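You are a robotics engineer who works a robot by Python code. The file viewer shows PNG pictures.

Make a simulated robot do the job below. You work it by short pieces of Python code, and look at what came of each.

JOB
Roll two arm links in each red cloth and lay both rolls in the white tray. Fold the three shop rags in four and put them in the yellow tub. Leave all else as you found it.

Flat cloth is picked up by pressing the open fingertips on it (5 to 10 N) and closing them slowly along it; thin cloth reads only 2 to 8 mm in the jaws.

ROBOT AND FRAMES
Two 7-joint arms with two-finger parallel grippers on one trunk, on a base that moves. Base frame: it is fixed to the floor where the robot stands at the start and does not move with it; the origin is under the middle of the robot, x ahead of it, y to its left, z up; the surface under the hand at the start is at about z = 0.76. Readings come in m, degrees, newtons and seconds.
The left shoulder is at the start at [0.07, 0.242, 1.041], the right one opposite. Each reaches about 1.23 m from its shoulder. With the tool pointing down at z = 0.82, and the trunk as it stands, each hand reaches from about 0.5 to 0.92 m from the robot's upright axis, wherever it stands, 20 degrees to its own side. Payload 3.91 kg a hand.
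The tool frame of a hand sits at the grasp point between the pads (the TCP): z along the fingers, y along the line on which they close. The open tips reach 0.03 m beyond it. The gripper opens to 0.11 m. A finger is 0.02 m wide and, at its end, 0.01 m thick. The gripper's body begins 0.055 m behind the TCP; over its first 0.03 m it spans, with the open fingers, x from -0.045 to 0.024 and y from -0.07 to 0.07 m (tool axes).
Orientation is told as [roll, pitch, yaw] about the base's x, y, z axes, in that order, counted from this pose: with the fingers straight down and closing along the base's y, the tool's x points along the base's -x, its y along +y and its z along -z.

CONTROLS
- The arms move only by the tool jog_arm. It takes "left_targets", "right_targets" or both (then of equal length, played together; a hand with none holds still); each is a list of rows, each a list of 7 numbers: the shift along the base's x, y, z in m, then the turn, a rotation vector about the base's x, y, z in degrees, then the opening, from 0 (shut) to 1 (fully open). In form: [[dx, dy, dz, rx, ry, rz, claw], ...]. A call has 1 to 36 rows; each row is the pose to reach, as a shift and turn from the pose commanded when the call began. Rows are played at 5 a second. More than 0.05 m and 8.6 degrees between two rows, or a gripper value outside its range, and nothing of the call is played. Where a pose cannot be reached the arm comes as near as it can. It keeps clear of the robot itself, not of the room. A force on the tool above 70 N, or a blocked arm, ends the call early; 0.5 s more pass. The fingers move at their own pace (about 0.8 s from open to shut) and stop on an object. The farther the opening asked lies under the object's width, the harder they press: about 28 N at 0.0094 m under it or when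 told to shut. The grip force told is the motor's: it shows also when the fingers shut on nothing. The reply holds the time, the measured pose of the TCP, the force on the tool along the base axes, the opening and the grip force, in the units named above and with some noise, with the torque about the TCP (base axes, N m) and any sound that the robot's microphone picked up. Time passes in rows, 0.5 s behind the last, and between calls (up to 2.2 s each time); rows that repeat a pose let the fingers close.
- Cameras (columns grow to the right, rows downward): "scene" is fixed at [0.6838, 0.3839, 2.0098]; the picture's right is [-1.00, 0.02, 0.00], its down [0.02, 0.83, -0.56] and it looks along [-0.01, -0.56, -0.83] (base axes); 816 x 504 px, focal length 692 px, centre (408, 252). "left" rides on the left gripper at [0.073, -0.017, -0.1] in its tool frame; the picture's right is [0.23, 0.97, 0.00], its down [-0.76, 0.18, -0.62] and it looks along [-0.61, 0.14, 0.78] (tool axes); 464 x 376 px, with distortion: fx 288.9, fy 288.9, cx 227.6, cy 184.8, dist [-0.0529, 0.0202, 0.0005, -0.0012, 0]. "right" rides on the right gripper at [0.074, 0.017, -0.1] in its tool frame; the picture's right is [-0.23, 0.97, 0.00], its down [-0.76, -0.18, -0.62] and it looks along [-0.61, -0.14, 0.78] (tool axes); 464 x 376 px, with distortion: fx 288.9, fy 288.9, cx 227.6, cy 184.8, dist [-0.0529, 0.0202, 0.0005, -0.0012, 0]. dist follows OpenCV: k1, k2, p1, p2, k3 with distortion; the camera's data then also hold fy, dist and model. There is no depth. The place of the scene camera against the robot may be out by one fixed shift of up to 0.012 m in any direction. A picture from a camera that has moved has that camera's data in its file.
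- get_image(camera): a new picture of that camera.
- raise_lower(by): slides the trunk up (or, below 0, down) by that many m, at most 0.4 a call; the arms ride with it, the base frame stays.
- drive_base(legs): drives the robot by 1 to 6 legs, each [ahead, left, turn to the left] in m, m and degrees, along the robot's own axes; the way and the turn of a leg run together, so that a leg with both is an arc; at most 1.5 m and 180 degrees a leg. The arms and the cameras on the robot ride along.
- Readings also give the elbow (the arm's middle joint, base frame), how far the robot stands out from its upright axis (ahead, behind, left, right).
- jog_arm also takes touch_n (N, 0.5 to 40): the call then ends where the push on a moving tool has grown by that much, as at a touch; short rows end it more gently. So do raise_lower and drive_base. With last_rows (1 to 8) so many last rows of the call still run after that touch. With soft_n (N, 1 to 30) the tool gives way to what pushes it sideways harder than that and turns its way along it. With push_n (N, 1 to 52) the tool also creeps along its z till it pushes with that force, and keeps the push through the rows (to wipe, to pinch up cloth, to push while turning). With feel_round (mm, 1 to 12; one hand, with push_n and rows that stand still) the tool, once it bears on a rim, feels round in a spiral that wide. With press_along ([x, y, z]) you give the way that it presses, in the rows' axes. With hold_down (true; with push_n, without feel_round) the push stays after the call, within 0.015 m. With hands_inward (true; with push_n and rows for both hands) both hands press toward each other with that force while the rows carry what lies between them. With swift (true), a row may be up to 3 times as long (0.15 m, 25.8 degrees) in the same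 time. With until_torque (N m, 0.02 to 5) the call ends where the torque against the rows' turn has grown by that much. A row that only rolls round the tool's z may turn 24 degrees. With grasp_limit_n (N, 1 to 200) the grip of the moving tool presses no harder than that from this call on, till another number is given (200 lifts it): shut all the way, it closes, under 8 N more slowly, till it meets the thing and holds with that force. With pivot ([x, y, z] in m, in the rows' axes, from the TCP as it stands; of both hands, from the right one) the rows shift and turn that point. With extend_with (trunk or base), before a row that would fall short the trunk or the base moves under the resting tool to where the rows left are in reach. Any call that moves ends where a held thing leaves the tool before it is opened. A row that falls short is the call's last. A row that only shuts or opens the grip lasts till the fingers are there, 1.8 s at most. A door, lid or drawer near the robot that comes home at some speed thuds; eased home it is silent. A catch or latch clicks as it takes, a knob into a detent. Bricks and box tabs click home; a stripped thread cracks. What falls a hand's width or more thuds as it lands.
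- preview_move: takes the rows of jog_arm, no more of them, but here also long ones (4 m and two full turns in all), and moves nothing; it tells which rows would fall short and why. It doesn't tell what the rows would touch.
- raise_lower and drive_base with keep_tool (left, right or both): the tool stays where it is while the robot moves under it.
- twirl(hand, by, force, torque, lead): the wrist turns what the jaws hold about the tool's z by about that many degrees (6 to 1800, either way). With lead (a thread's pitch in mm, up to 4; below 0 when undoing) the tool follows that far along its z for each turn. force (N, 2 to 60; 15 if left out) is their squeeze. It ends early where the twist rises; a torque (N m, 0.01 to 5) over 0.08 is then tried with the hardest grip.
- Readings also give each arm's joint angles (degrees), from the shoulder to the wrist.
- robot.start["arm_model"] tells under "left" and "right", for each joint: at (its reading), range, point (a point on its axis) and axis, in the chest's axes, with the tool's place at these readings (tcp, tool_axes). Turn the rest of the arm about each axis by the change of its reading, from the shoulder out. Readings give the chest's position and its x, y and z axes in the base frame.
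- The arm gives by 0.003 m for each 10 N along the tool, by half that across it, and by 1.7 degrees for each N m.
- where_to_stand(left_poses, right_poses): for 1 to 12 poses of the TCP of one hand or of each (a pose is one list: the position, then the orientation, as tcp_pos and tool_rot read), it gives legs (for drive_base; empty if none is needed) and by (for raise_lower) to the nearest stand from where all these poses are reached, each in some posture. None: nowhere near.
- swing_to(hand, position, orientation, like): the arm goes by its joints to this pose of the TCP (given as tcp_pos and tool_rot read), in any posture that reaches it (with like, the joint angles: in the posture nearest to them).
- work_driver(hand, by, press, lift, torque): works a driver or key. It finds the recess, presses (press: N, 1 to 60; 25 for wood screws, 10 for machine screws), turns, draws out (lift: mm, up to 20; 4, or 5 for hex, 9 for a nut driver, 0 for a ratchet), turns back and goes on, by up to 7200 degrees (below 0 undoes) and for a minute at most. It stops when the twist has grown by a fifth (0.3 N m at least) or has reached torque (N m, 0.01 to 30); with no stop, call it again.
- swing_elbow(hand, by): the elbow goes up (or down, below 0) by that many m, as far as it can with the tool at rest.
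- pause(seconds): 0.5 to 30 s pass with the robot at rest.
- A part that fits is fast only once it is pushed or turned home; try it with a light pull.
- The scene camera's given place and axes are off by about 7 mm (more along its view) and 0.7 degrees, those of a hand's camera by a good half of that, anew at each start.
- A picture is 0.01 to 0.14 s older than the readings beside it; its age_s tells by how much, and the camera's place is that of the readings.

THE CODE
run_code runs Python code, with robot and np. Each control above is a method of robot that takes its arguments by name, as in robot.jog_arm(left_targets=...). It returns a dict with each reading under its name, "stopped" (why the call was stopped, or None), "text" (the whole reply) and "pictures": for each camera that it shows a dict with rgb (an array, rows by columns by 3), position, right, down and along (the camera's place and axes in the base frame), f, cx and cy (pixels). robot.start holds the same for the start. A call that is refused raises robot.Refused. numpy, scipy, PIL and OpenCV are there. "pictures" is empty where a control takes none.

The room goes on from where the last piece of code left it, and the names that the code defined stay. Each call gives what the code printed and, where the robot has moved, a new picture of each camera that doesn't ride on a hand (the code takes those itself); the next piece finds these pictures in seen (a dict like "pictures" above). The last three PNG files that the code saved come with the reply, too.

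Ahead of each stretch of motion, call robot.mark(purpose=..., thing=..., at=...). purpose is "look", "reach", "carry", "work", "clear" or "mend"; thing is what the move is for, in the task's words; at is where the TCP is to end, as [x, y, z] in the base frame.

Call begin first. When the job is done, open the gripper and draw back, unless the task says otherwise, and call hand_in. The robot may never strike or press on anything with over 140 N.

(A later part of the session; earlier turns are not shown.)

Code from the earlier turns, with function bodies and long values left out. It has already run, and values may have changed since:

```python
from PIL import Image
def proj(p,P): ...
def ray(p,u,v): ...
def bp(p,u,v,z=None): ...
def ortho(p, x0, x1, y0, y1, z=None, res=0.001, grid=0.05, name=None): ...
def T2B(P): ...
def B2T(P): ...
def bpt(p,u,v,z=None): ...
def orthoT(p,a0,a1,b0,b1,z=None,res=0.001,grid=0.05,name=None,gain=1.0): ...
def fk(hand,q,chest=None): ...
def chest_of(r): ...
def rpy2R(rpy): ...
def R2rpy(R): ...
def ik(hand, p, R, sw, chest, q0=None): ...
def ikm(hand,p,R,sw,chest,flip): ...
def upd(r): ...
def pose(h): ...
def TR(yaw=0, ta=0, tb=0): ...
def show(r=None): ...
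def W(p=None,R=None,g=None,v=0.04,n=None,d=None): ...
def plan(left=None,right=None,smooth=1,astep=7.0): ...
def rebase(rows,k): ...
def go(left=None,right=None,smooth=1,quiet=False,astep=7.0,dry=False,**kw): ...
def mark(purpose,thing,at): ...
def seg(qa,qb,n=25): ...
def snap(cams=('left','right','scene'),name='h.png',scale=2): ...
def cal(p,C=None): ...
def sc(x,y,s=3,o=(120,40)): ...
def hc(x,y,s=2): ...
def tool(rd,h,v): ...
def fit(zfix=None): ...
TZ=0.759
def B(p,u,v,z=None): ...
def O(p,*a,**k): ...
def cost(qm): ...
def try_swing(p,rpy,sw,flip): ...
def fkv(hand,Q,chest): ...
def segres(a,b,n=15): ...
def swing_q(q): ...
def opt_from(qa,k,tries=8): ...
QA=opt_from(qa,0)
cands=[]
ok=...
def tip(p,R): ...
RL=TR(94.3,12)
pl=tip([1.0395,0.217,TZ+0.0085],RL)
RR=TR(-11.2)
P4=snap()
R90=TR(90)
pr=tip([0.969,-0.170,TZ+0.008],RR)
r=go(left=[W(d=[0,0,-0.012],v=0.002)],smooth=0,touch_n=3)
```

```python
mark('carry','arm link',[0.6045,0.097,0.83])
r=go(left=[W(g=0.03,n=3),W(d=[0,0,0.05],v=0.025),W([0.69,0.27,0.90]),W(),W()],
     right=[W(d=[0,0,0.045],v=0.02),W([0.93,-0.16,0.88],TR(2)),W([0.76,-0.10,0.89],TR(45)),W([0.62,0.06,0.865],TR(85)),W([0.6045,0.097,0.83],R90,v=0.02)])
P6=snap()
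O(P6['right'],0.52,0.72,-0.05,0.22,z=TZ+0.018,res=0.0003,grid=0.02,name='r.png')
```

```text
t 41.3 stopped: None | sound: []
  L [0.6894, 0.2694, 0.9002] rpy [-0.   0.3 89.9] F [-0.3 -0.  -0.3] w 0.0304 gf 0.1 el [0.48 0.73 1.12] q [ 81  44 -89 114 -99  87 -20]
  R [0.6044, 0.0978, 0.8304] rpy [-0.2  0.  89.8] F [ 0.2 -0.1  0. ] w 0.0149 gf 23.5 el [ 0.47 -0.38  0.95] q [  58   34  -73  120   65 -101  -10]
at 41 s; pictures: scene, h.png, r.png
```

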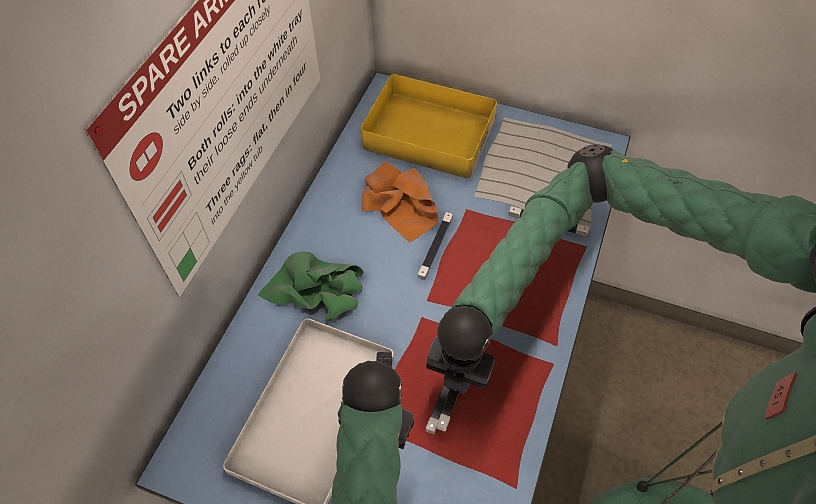

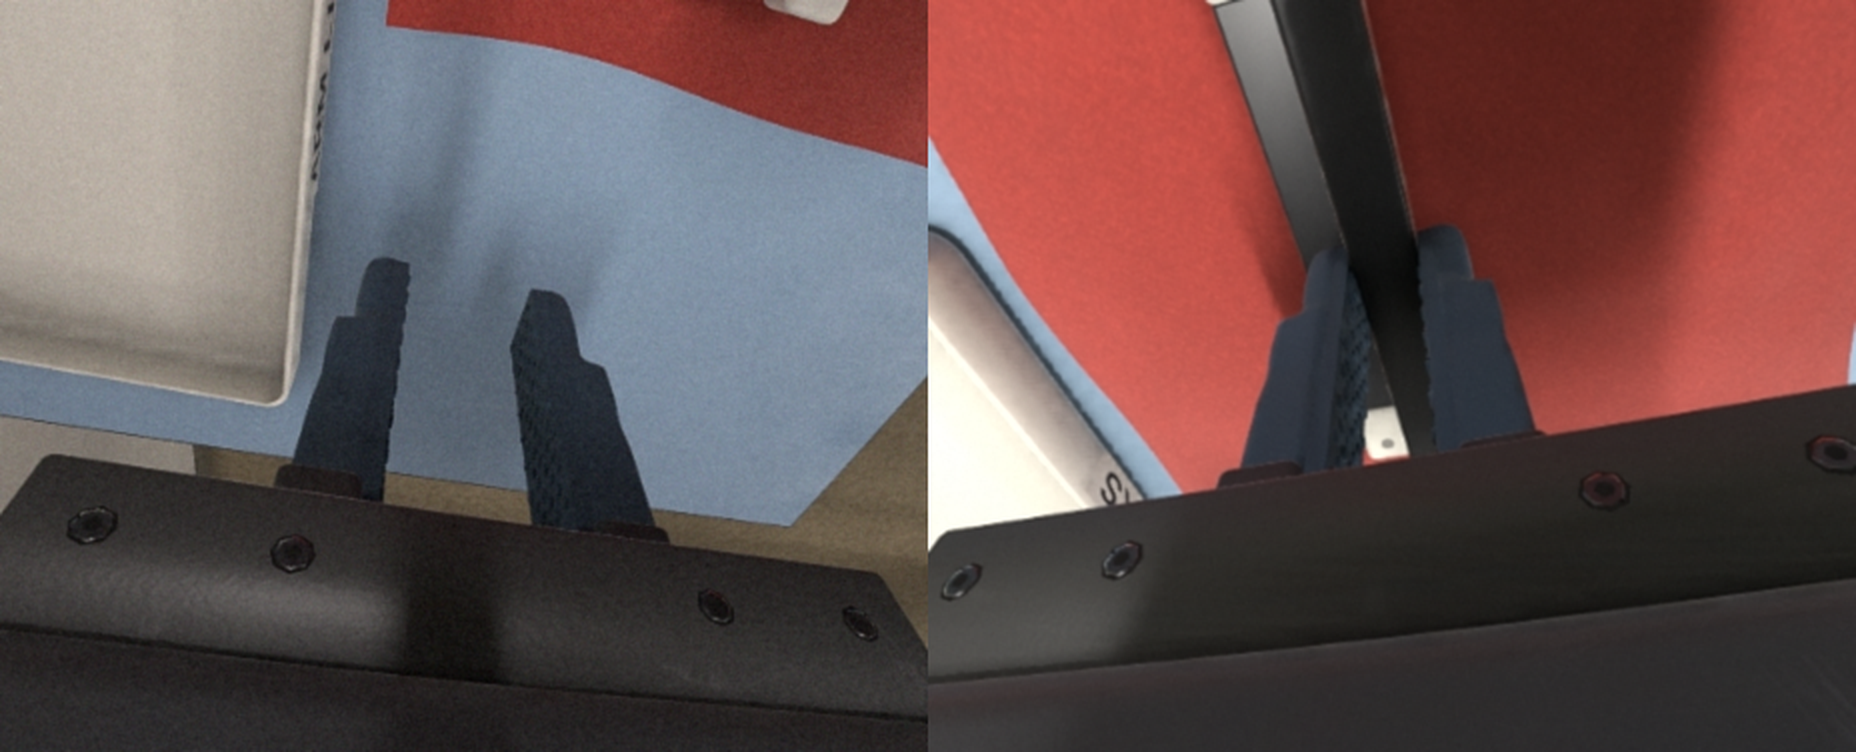

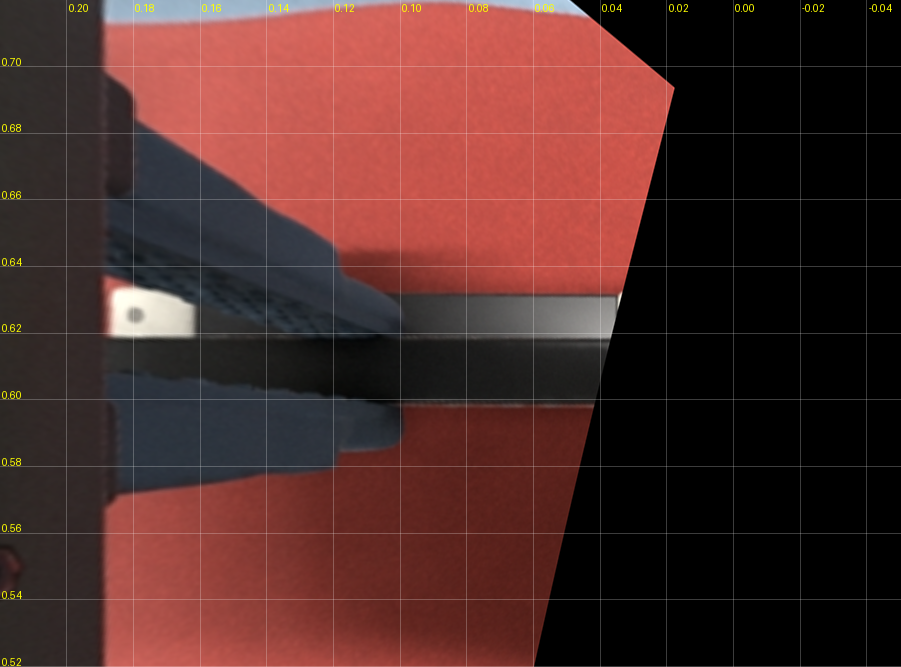

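```python
mark('carry','arm link',[0.6055,0.098,0.8085])
r=go(right=[W([0.6055,0.098,0.8085],v=0.008),W(n=1),W(g=0.026,n=3),W(n=1)],quiet=True)
mark('reach','red cloth',[0.705,0.011,0.84])
r=go(right=[W(d=[0,0,0.035],v=0.02),W([0.706,0.011,0.84],R90,0.032,v=0.03)],left=[W(),W([0.706,0.181,0.84],R90,0.032,v=0.03)])
P7=snap()
def both(P,a0,a1,b0,b1,z=None,res=0.0004,grid=0.02,name='o.png',cams=('left','right'),gain=1.0):
    ims=[np.array(O(P[c],a0,a1,b0,b1,z=z,res=res,grid=grid,gain=gain)) for c in cams]
    Image.fromarray(np.hstack(ims)).save(name)
both(P7,0.56,0.78,-0.06,0.26,z=TZ+0.002)
```

```text
t 46.1 stopped: None | sound: []
  L [0.7065, 0.1816, 0.84] rpy [-0.2 -0.3 89.9] F [-0.3 -0.1 -0.3] w 0.0304 gf 0.1 el [0.53 0.65 1.09] q [  77   34  -91  108 -103   85  -16]
  R [0.7052, 0.0108, 0.8402] rpy [ 0.1  0.  90.4] F [-0.2 -0.1  0.1] w 0.031 gf 0.1 el [ 0.46 -0.43  0.98] q [ 60  39 -70 110  68 -98 -25]
at 46 s; pictures: scene, h.png, o.png
```

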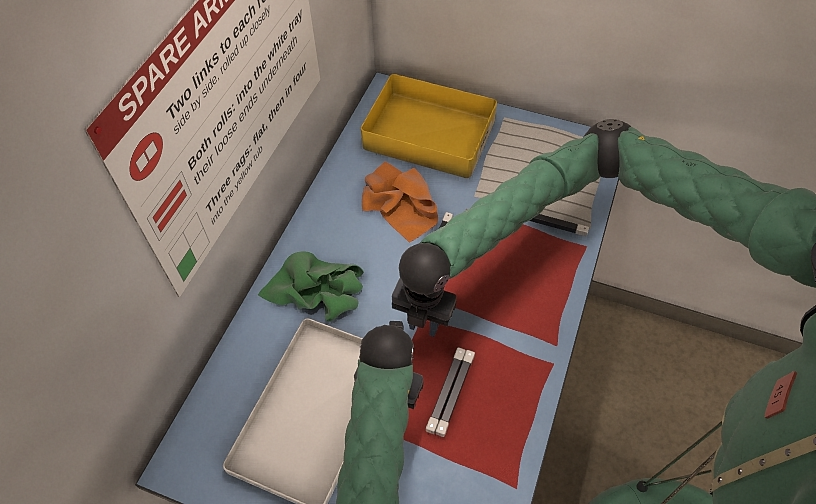

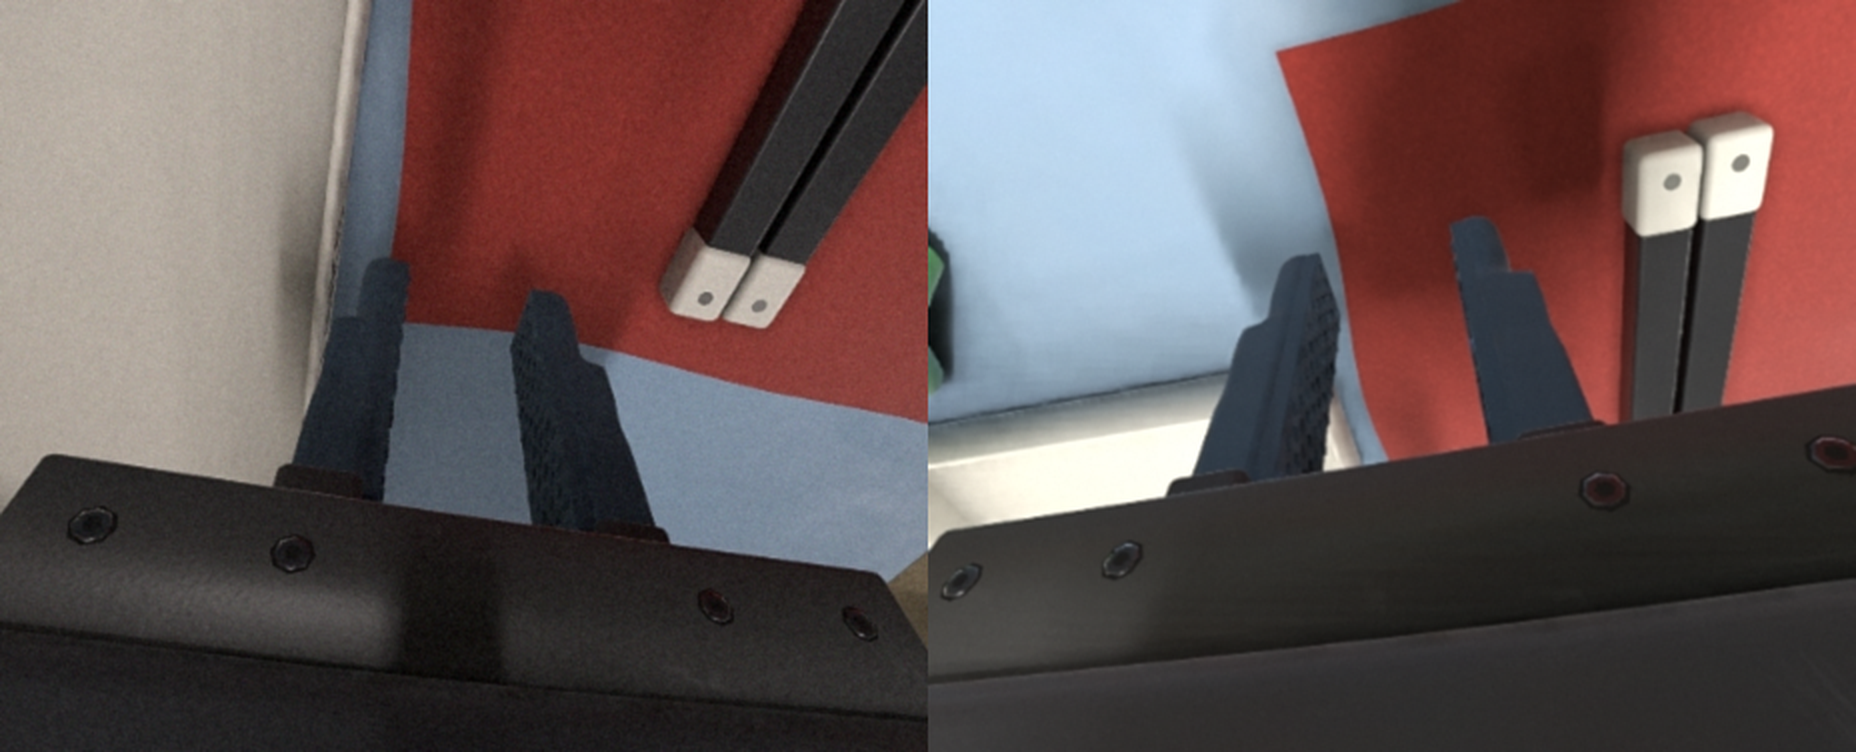

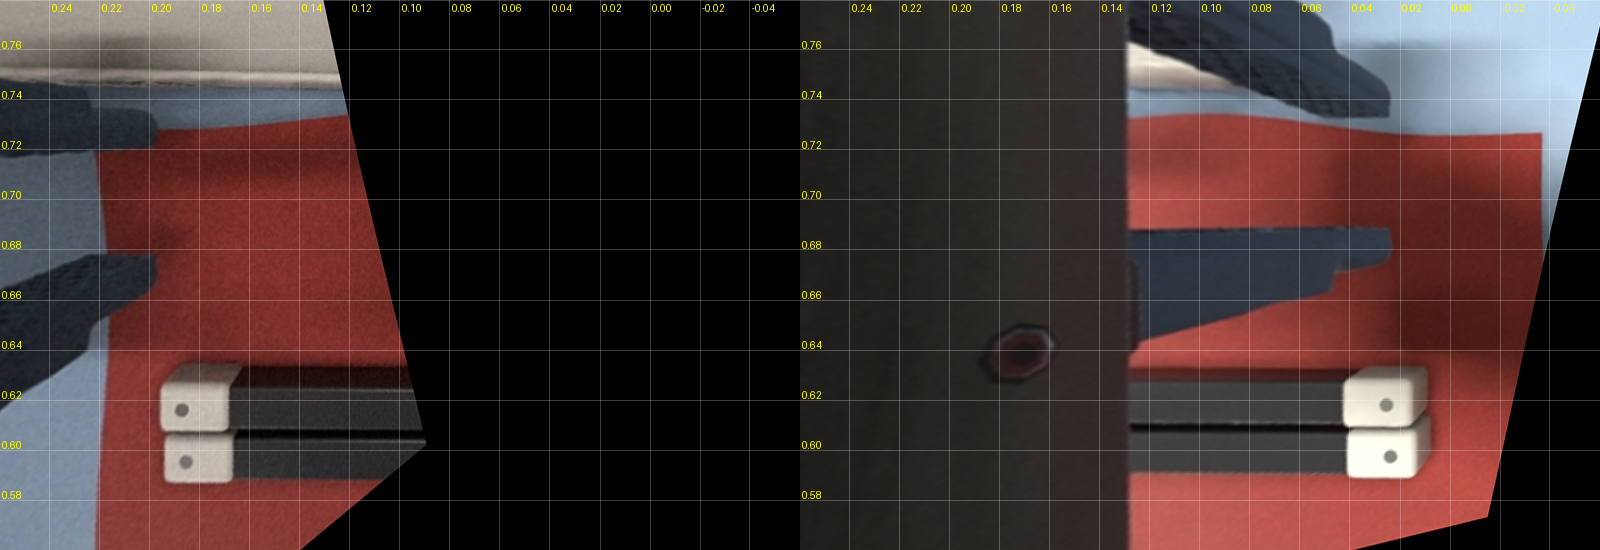

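```python
mark('reach','red cloth',[0.705,0.011,0.791])
r=go(left=[W([0.7075,0.181,0.7935],R90,v=0.012)],right=[W([0.705,0.011,0.7935],R90,v=0.012)])
mark('work','red cloth',[0.692,0.011,0.79])
w=[W(n=4),W(d=[-0.013,0,0],g=0.0,n=7),W(n=2)]
r=go(left=w,right=w,smooth=0,push_n=6)
print(r['text'][-300:])
P8=snap()
```

```text
t 47.5 stopped: None | sound: []
  L [0.707, 0.1806, 0.7943] rpy [-0.1 -0.3 90.4] F [-0.2 -0.2  0.2] w 0.0304 gf 0.0 el [0.52 0.64 1.06] q [  74   34  -93  106 -106   83  -16]
  R [0.7054, 0.0116, 0.7925] rpy [ 0.1  0.  89.9] F [0.3 0.  0.4] w 0.031 gf 0.0 el [ 0.45 -0.42  0.96] q [ 57  39 -71 108  65 -95 -26]
t 50.3 stopped: None | sound: []
  L [0.6948, 0.1807, 0.7918] rpy [-0.1  0.2 90.4] F [-0.1 -0.2  8.4] w 0.0017 gf 28.0 el [0.52 0.65 1.06] q [  74   34  -93  107 -107   83  -15]
  R [0.6932, 0.0111, 0.7917] rpy [ 0.1 -0.2 89.8] F [0.4 0.1 6.6] w 0.0017 gf 27.6 el [ 0.44 -0.43  0.96] q [ 57  40 -71 110  65 -95 -25]
urn about the tool's z of: [210.0, -150.0]
trunk travel left (down, up): [-0.636, 0.304]
robot x, y, heading: [0.0457, 0.1251, -22.0]
stands out: [0.75, 0.27, 0.59, 0.65]
chest position: [0.0585, 0.1189, 1.1904]
chest axes: [[0.928, -0.3725, -0.0092], [0.3725, 0.928, 0.0004], [0.0084, -0.0038, 1.0]]
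at 50 s; pictures: scene, h.png
```

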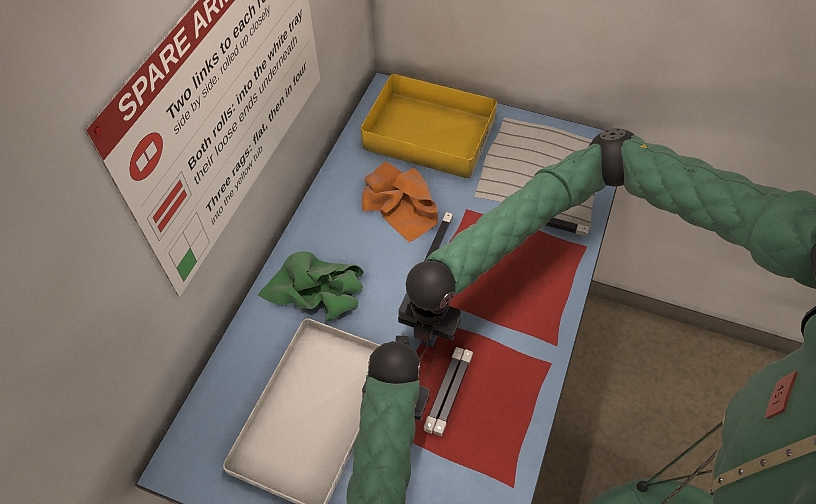

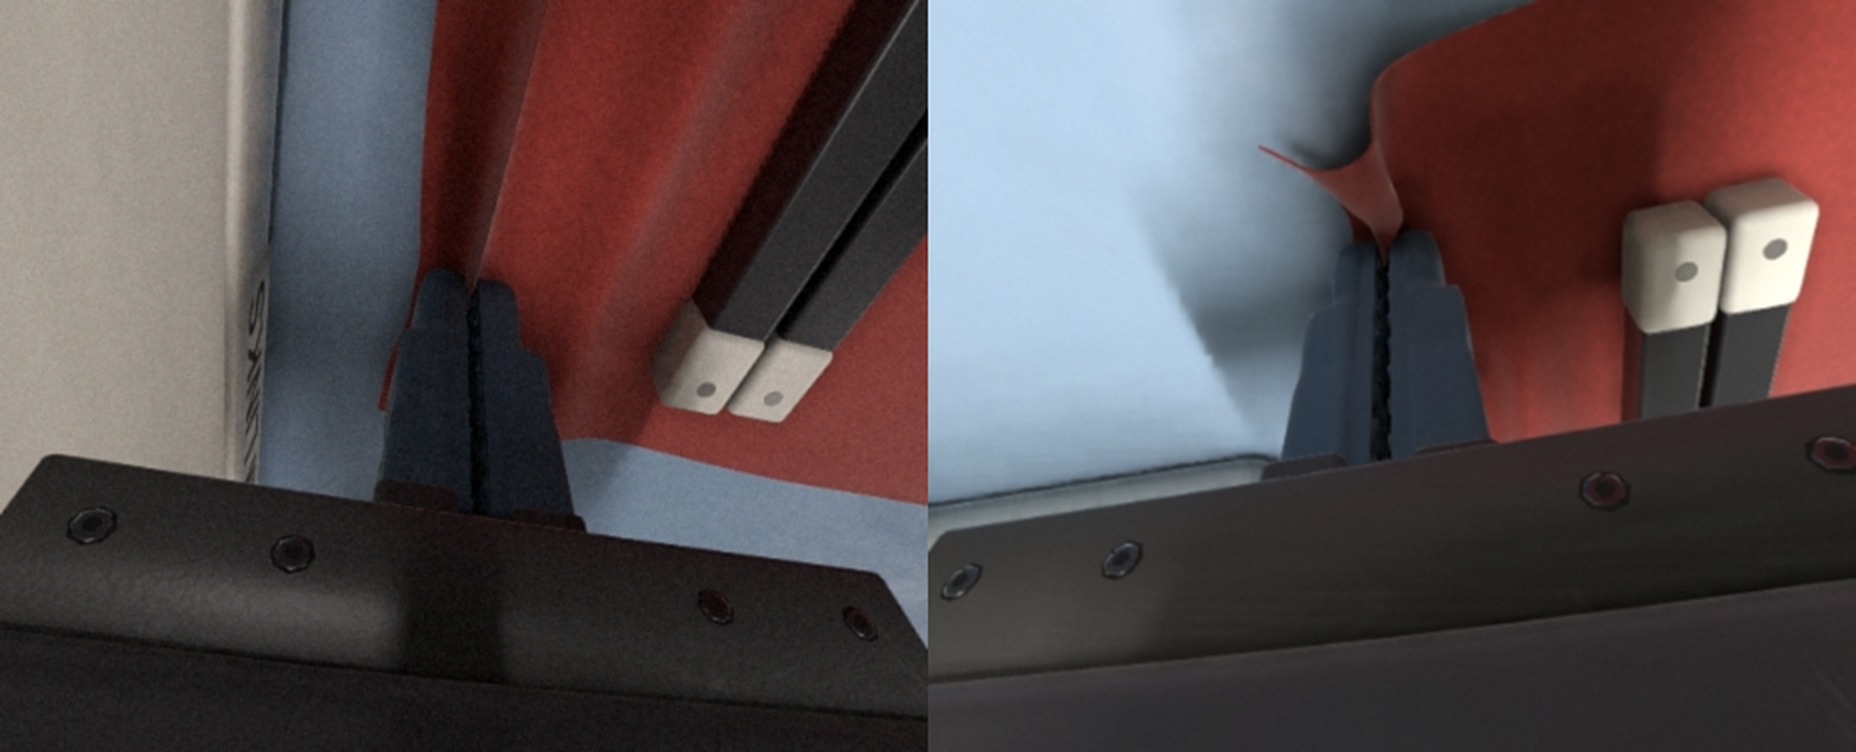

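```python
TZ=0.7595
for c,pts in (('left',[(706,389),(773,398)]),('right',[(1686,271),(1775,249)])):
    print(c,[B(P8[c],*hc(*p),TZ+0.0185).round(4) for p in pts])
def arc(b,pts,yaw=90,v=0.012,g=None): return [W(tip([a,b,TZ+z],TR(yaw,t)),TR(yaw,t),v=v,g=g) for a,z,t in pts]
pts=[(0.687,0.022,3),(0.668,0.042,9),(0.642,0.053,17),(0.619,0.047,25),(0.603,0.034,32),(0.597,0.023,36)]
mark('work','red cloth',tip([0.597,0.011,TZ+0.023],TR(90,36)))
go(left=arc(0.181,pts),right=arc(0.011,pts),dry=True)
r=go(left=arc(0.181,pts),right=arc(0.011,pts))
P9=snap()
def crop(p,x0,y0,x1,y1,s=4,name='z.png',gain=1.0):
    Image.fromarray(np.clip(p['rgb'][y0:y1,x0:x1]*gain,0,255).astype(np.uint8)).resize(((x1-x0)*s,(y1-y0)*s),Image.LANCZOS).save(name)
crop(P9['scene'],350,280,590,504)
```

```text
left [array([0.631, 0.179, 0.778]), array([0.613, 0.177, 0.778])]
right [array([0.629, 0.017, 0.778]), array([0.61 , 0.016, 0.778])]
17 rows; every row is in reach
t 54.1 stopped: None | sound: []
  L [0.5788, 0.1805, 0.8037] rpy [-35.7  -0.3  90.2] F [-0.1  0.2  0.7] w 0.0017 gf 27.5 el [0.5  0.67 1.04] q [  71   37 -102  132 -153   89   10]
  R [0.5786, 0.0112, 0.8041] rpy [-36.1   0.   90.2] F [0.  0.4 0.7] w 0.0017 gf 27.8 el [ 0.37 -0.48  0.94] q [ 49  47 -79 135  21 -90  -8]
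at 54 s; pictures: scene, h.png, z.png
```

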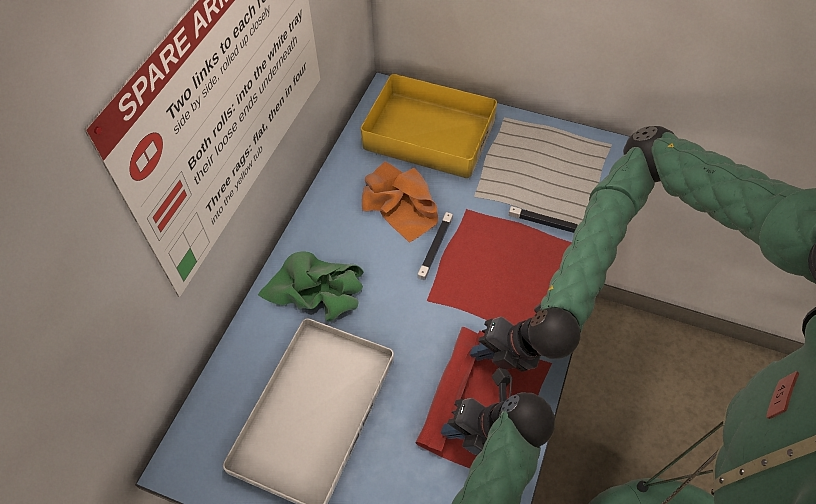

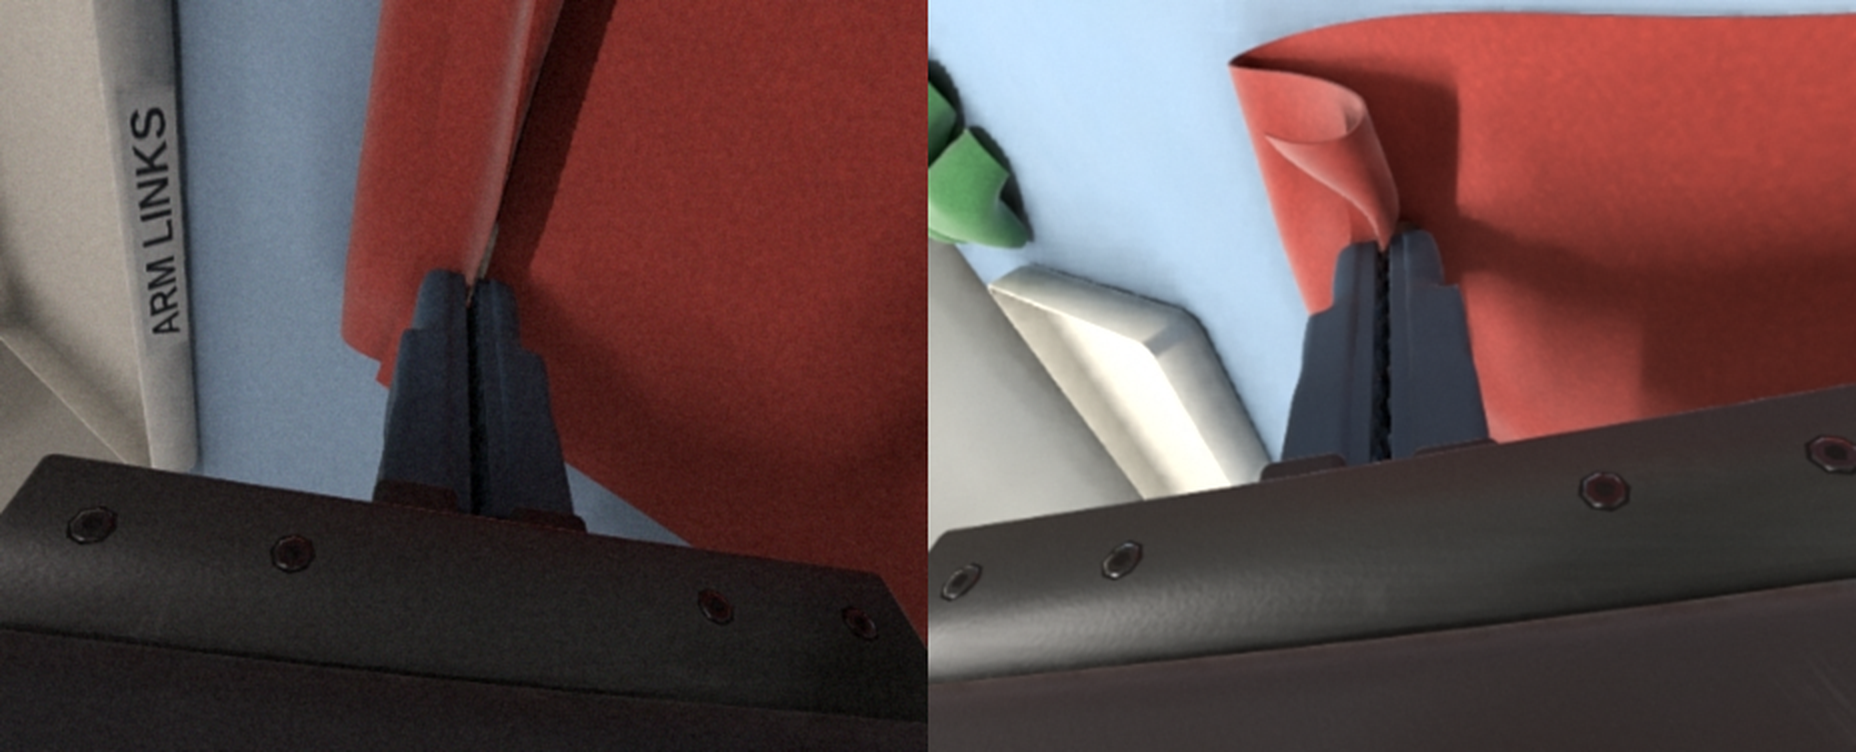

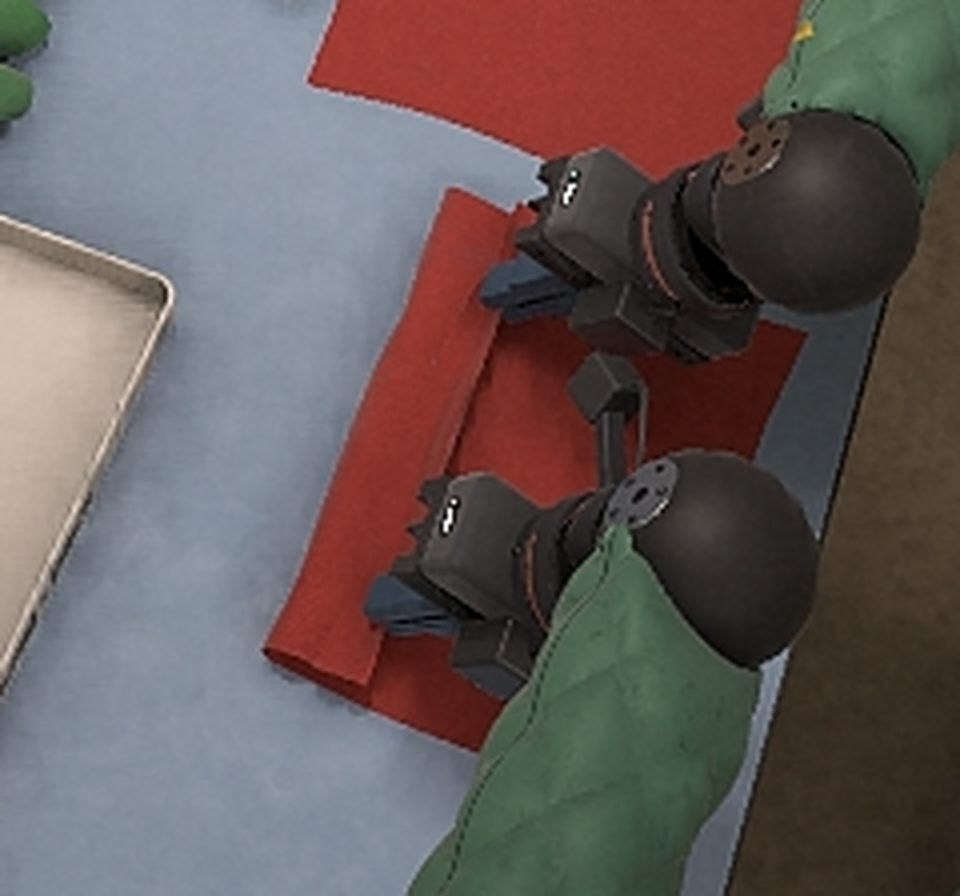

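```python
def rel(b): return [W(g=0.031,n=4),W(tip([0.570,b,TZ+0.026],TR(90,32)),TR(90,32),v=0.012),W(tip([0.53,b,TZ+0.045],TR(90,18)),TR(90,18),v=0.025),W([0.476,b,0.84],R90,v=0.025)]
mark('reach','red cloth',[0.476,0.011,0.84])
go(left=rel(0.181),right=rel(0.011),dry=True)
r=go(left=rel(0.181),right=rel(0.011))
P10=snap()
crop(P10['scene'],350,280,590,504)
both(P10,0.42,0.68,-0.06,0.26,z=TZ+0.002)
```

```text
13 rows; every row is in reach
t 57.6 stopped: None | sound: []
  L [0.476, 0.1813, 0.8404] rpy [ 0.   0.1 90. ] F [-0.2  0.   0. ] w 0.0314 gf 0.1 el [0.49 0.68 1.05] q [  72   38  -93  135 -111   90    7]
  R [0.4753, 0.0108, 0.8411] rpy [ 0.   0.2 90. ] F [ 0.1 -0.1  0.1] w 0.0307 gf 0.0 el [ 0.39 -0.47  0.95] q [  51   46  -71  138   64 -102   -6]
at 58 s; pictures: scene, h.png, z.png, o.png
```

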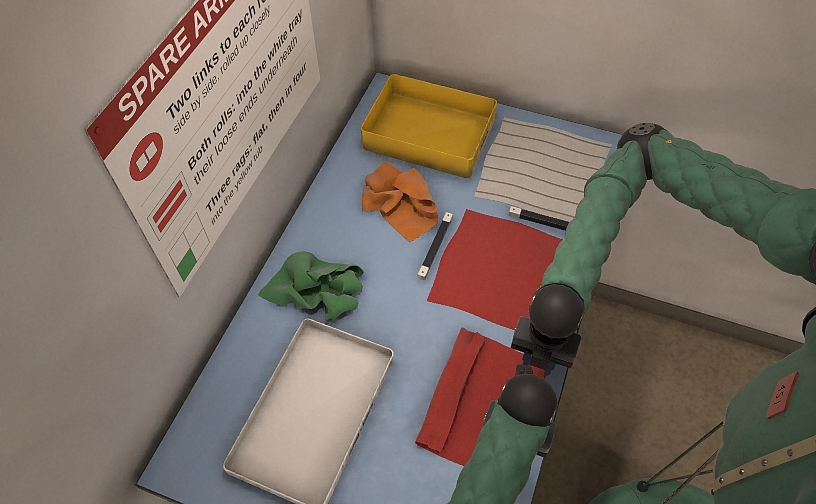

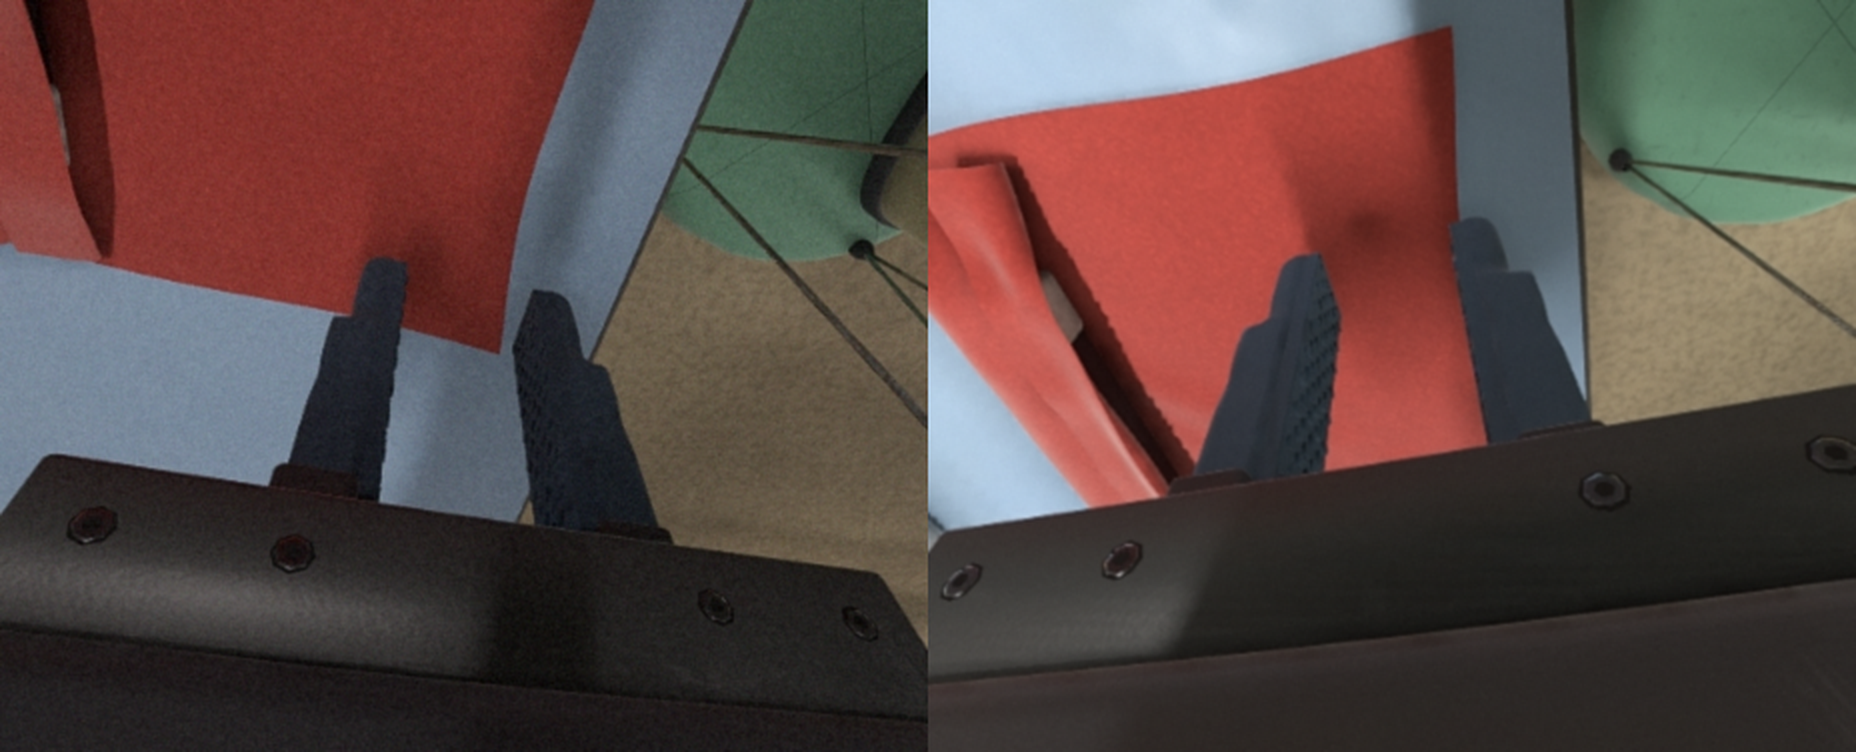

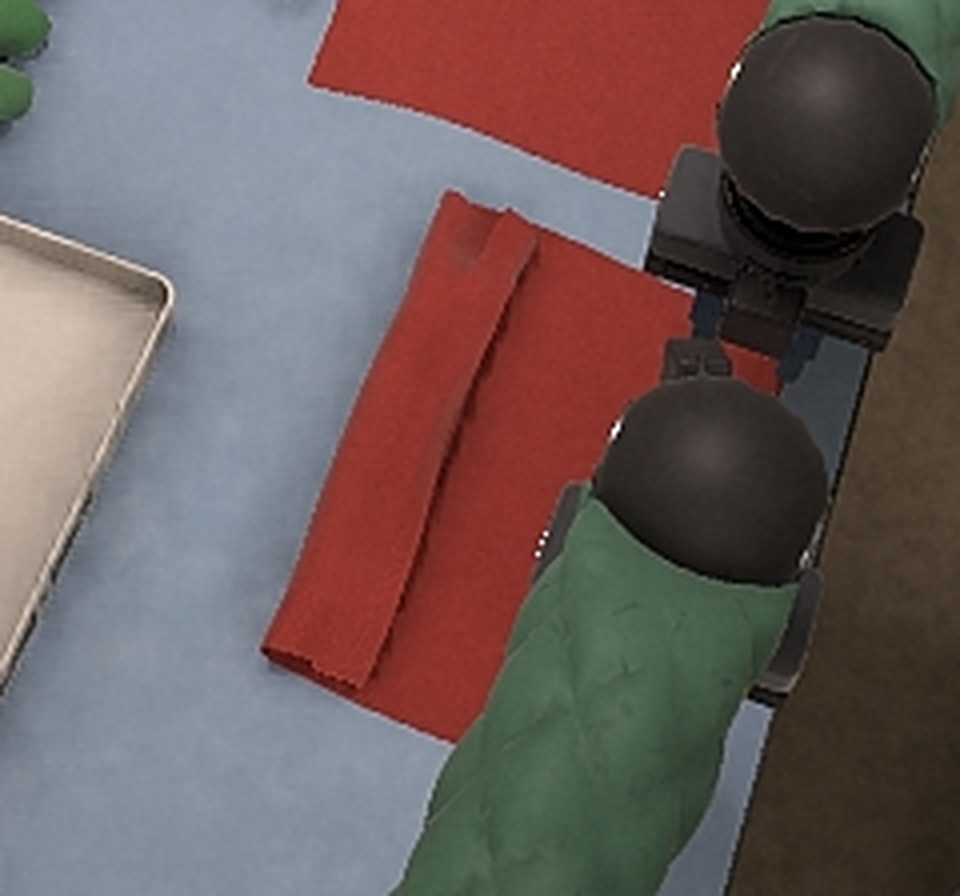

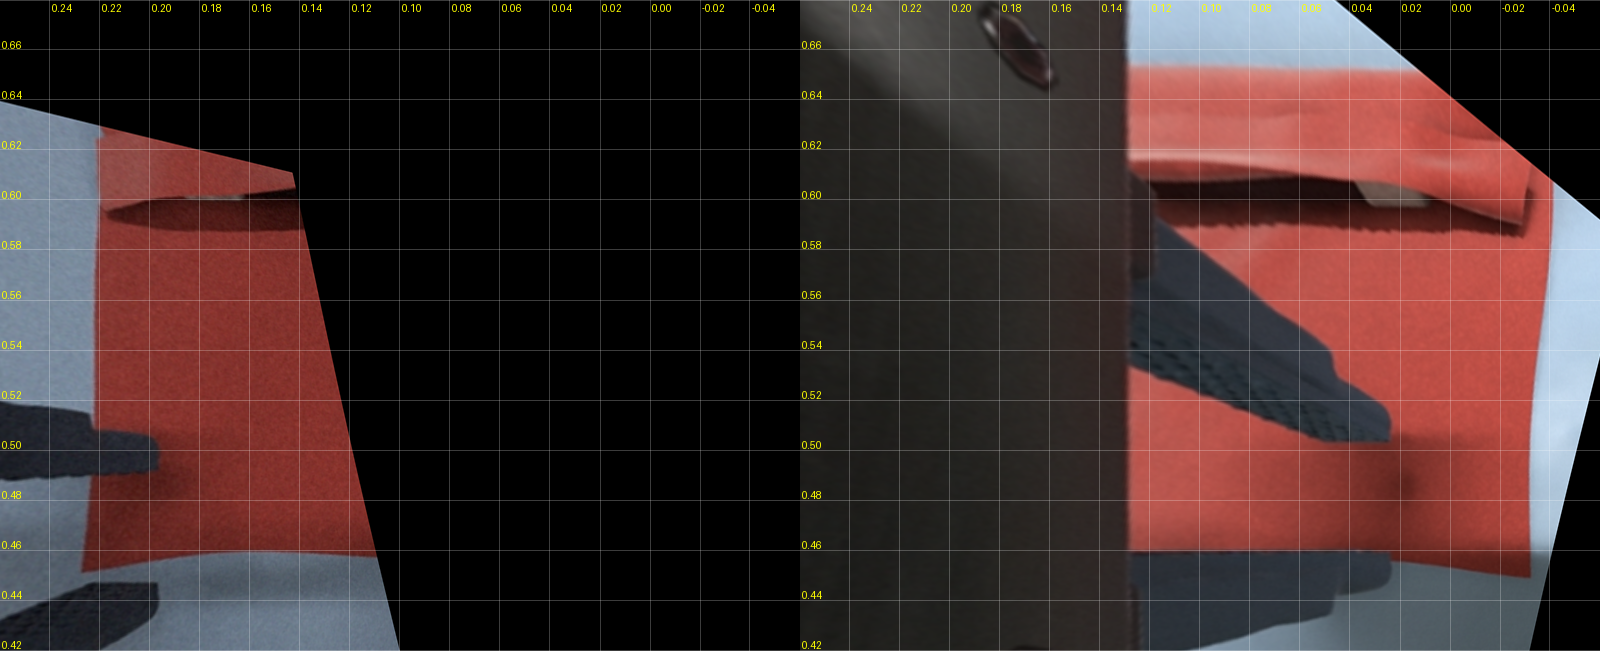

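```python
def pinch(hands,shift,push=6,n=7):
    ws={}
    for h in hands:
        s=np.array(shift[h] if isinstance(shift,dict) else shift,float)
        ws[h]=[W(n=3),W(d=s/n,n=1),W(d=s*(n-1)/n,g=0.0,n=n),W(n=2)]
    return go(**ws,smooth=0,push_n=push)
mark('reach','red cloth',[0.4755,0.011,0.792])
r=go(left=[W([0.479,0.181,0.7932],R90,v=0.012)],right=[W([0.4755,0.011,0.7932],R90,v=0.012)],quiet=True)
mark('work','red cloth',[0.49,0.011,0.792])
r=pinch(('left','right'),[0.014,0,0])
P11=snap()
both(P11,0.42,0.68,-0.06,0.26,z=TZ+0.002)
```

```text
t 62.1 stopped: None | sound: []
  L [0.493, 0.1808, 0.7917] rpy [ 0.2  0.  89.9] F [-1.7 -2.1  6.2] w 0.0053 gf 25.4 el [0.49 0.68 1.03] q [  69   38  -96  131 -115   87    4]
  R [0.4899, 0.0129, 0.7932] rpy [ 0.  -0.1 89.9] F [-0.3  3.4  6.2] w 0.0017 gf 28.1 el [ 0.38 -0.47  0.93] q [ 49  46 -73 134  59 -98  -8]
at 62 s; pictures: scene, h.png, o.png
```

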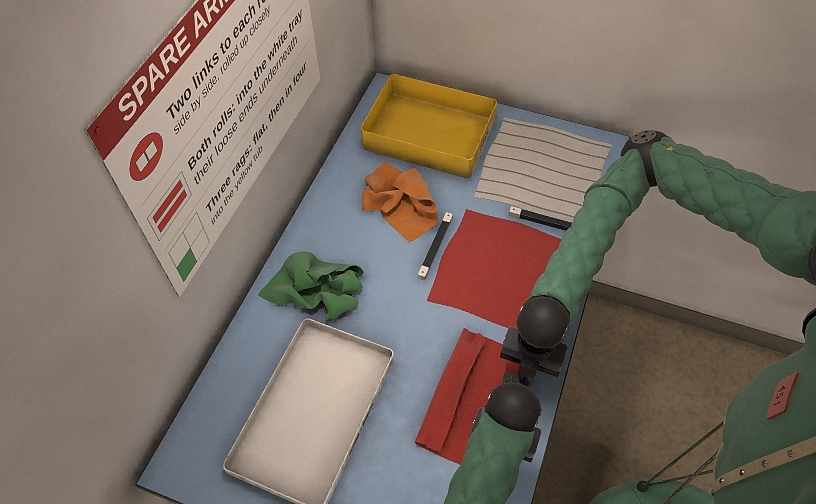

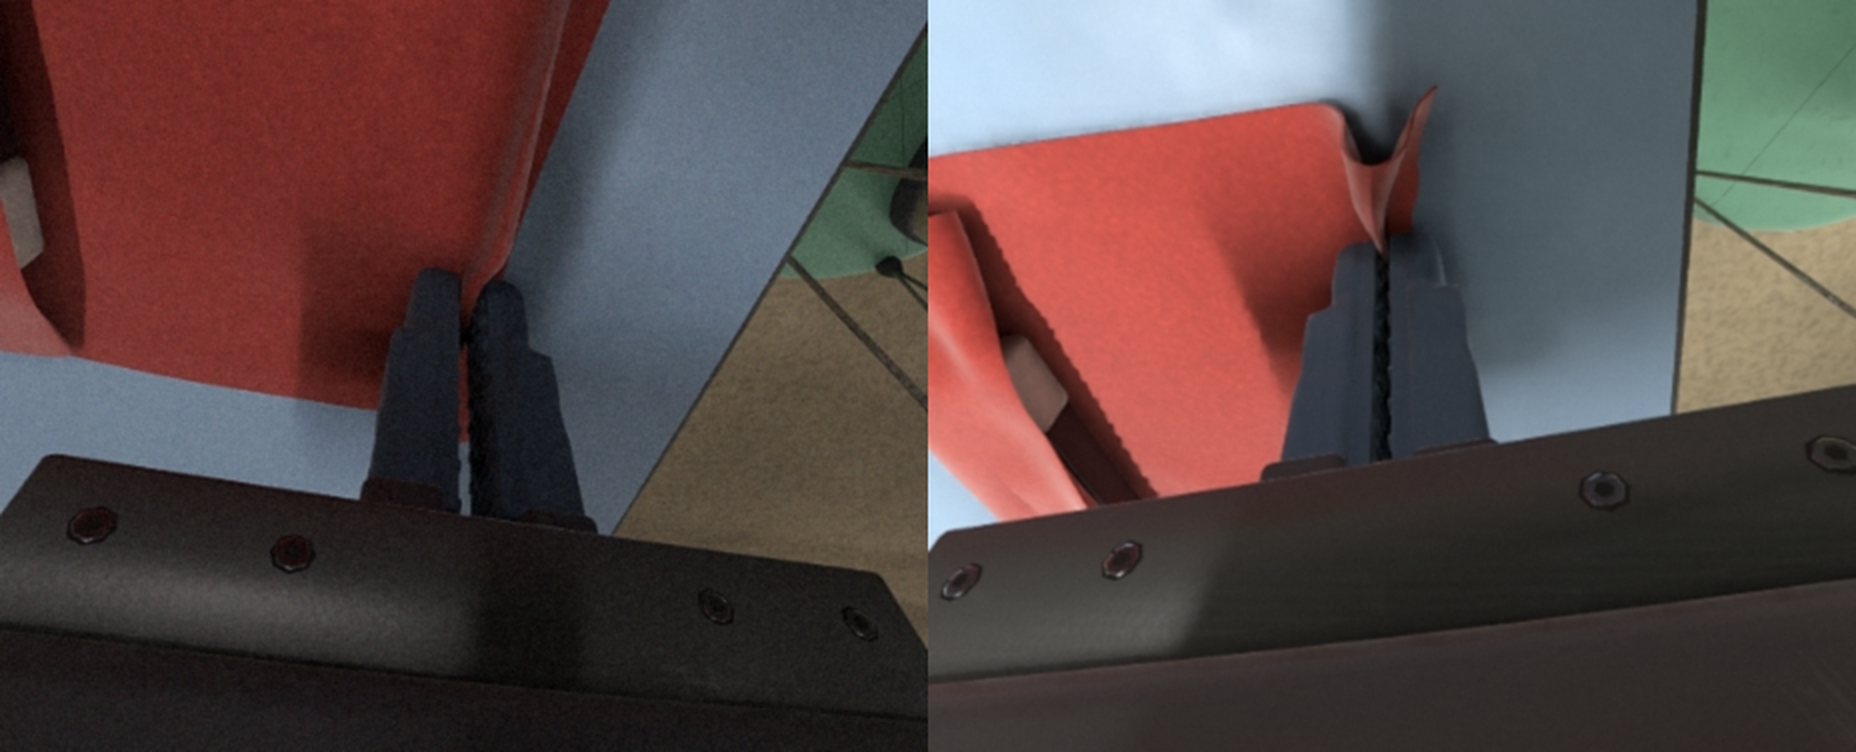

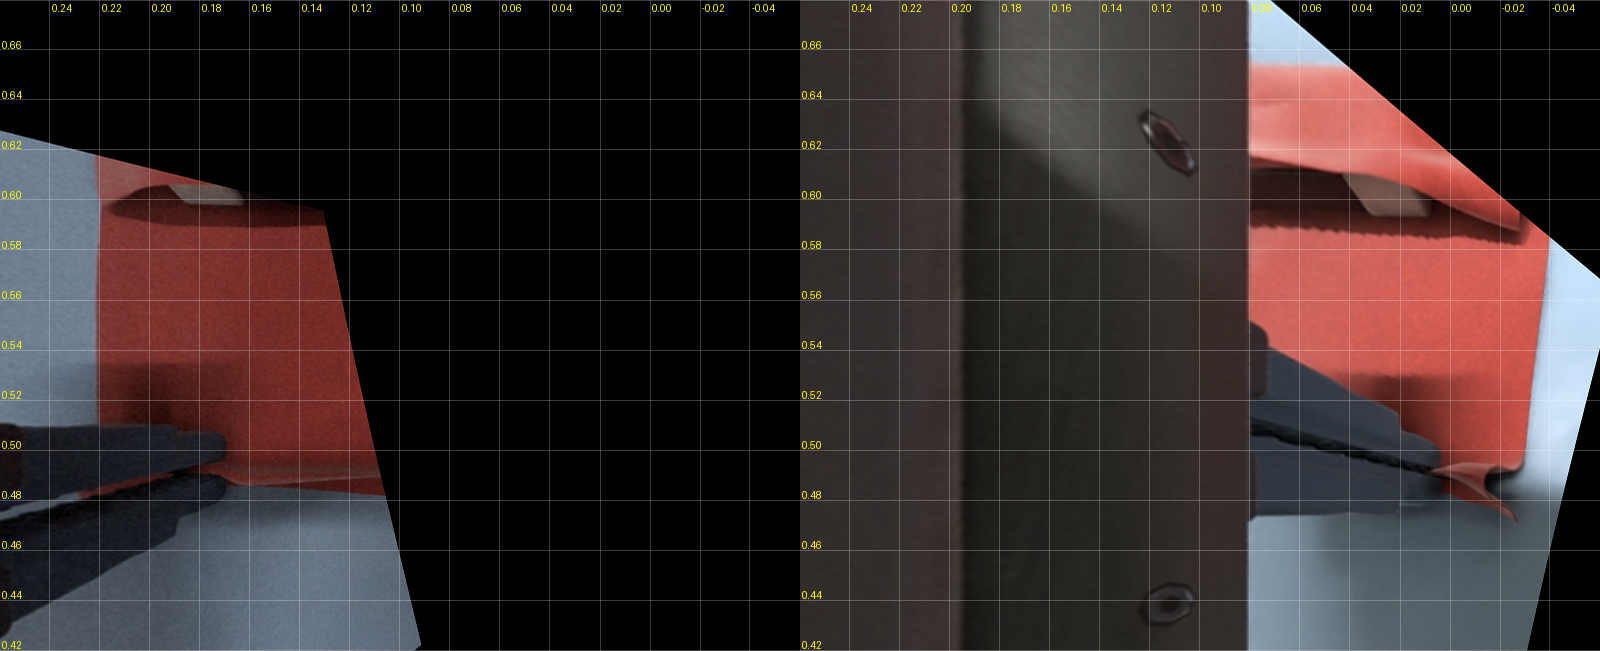

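```python
pts=[(0.502,0.028,-2),(0.527,0.066,-6),(0.563,0.091,-11),(0.602,0.097,-16),(0.636,0.088,-21),(0.661,0.062,-25),(0.673,0.035,-28),(0.675,0.016,-30)]
ptsR=[(a-0.002,z,t) for a,z,t in pts]
mark('work','red cloth',tip([0.673,0.011,TZ+0.016],TR(90,-30)))
go(left=arc(0.181,pts,v=0.018),right=arc(0.012,ptsR,v=0.018),dry=True)
r=go(left=arc(0.181,pts,v=0.018),right=arc(0.012,ptsR,v=0.018))
P12=snap()
crop(P12['scene'],350,280,590,504)
```

```text
22 rows; every row is in reach
t 67.0 stopped: None | sound: []
  L [0.6902, 0.1812, 0.7987] rpy [29.7  0.4 90. ] F [-0.3 -3.6  0.4] w 0.002 gf 27.9 el [0.53 0.62 1.04] q [ 72  30 -88  94 -80  96 -25]
  R [0.6878, 0.0101, 0.7981] rpy [30.1 -0.2 89.8] F [0.4 3.1 0.1] w 0.0017 gf 28.0 el [ 0.49 -0.4   1.  ] q [  64   36  -78   97   95 -103  -28]
at 67 s; pictures: scene, h.png, z.png
```

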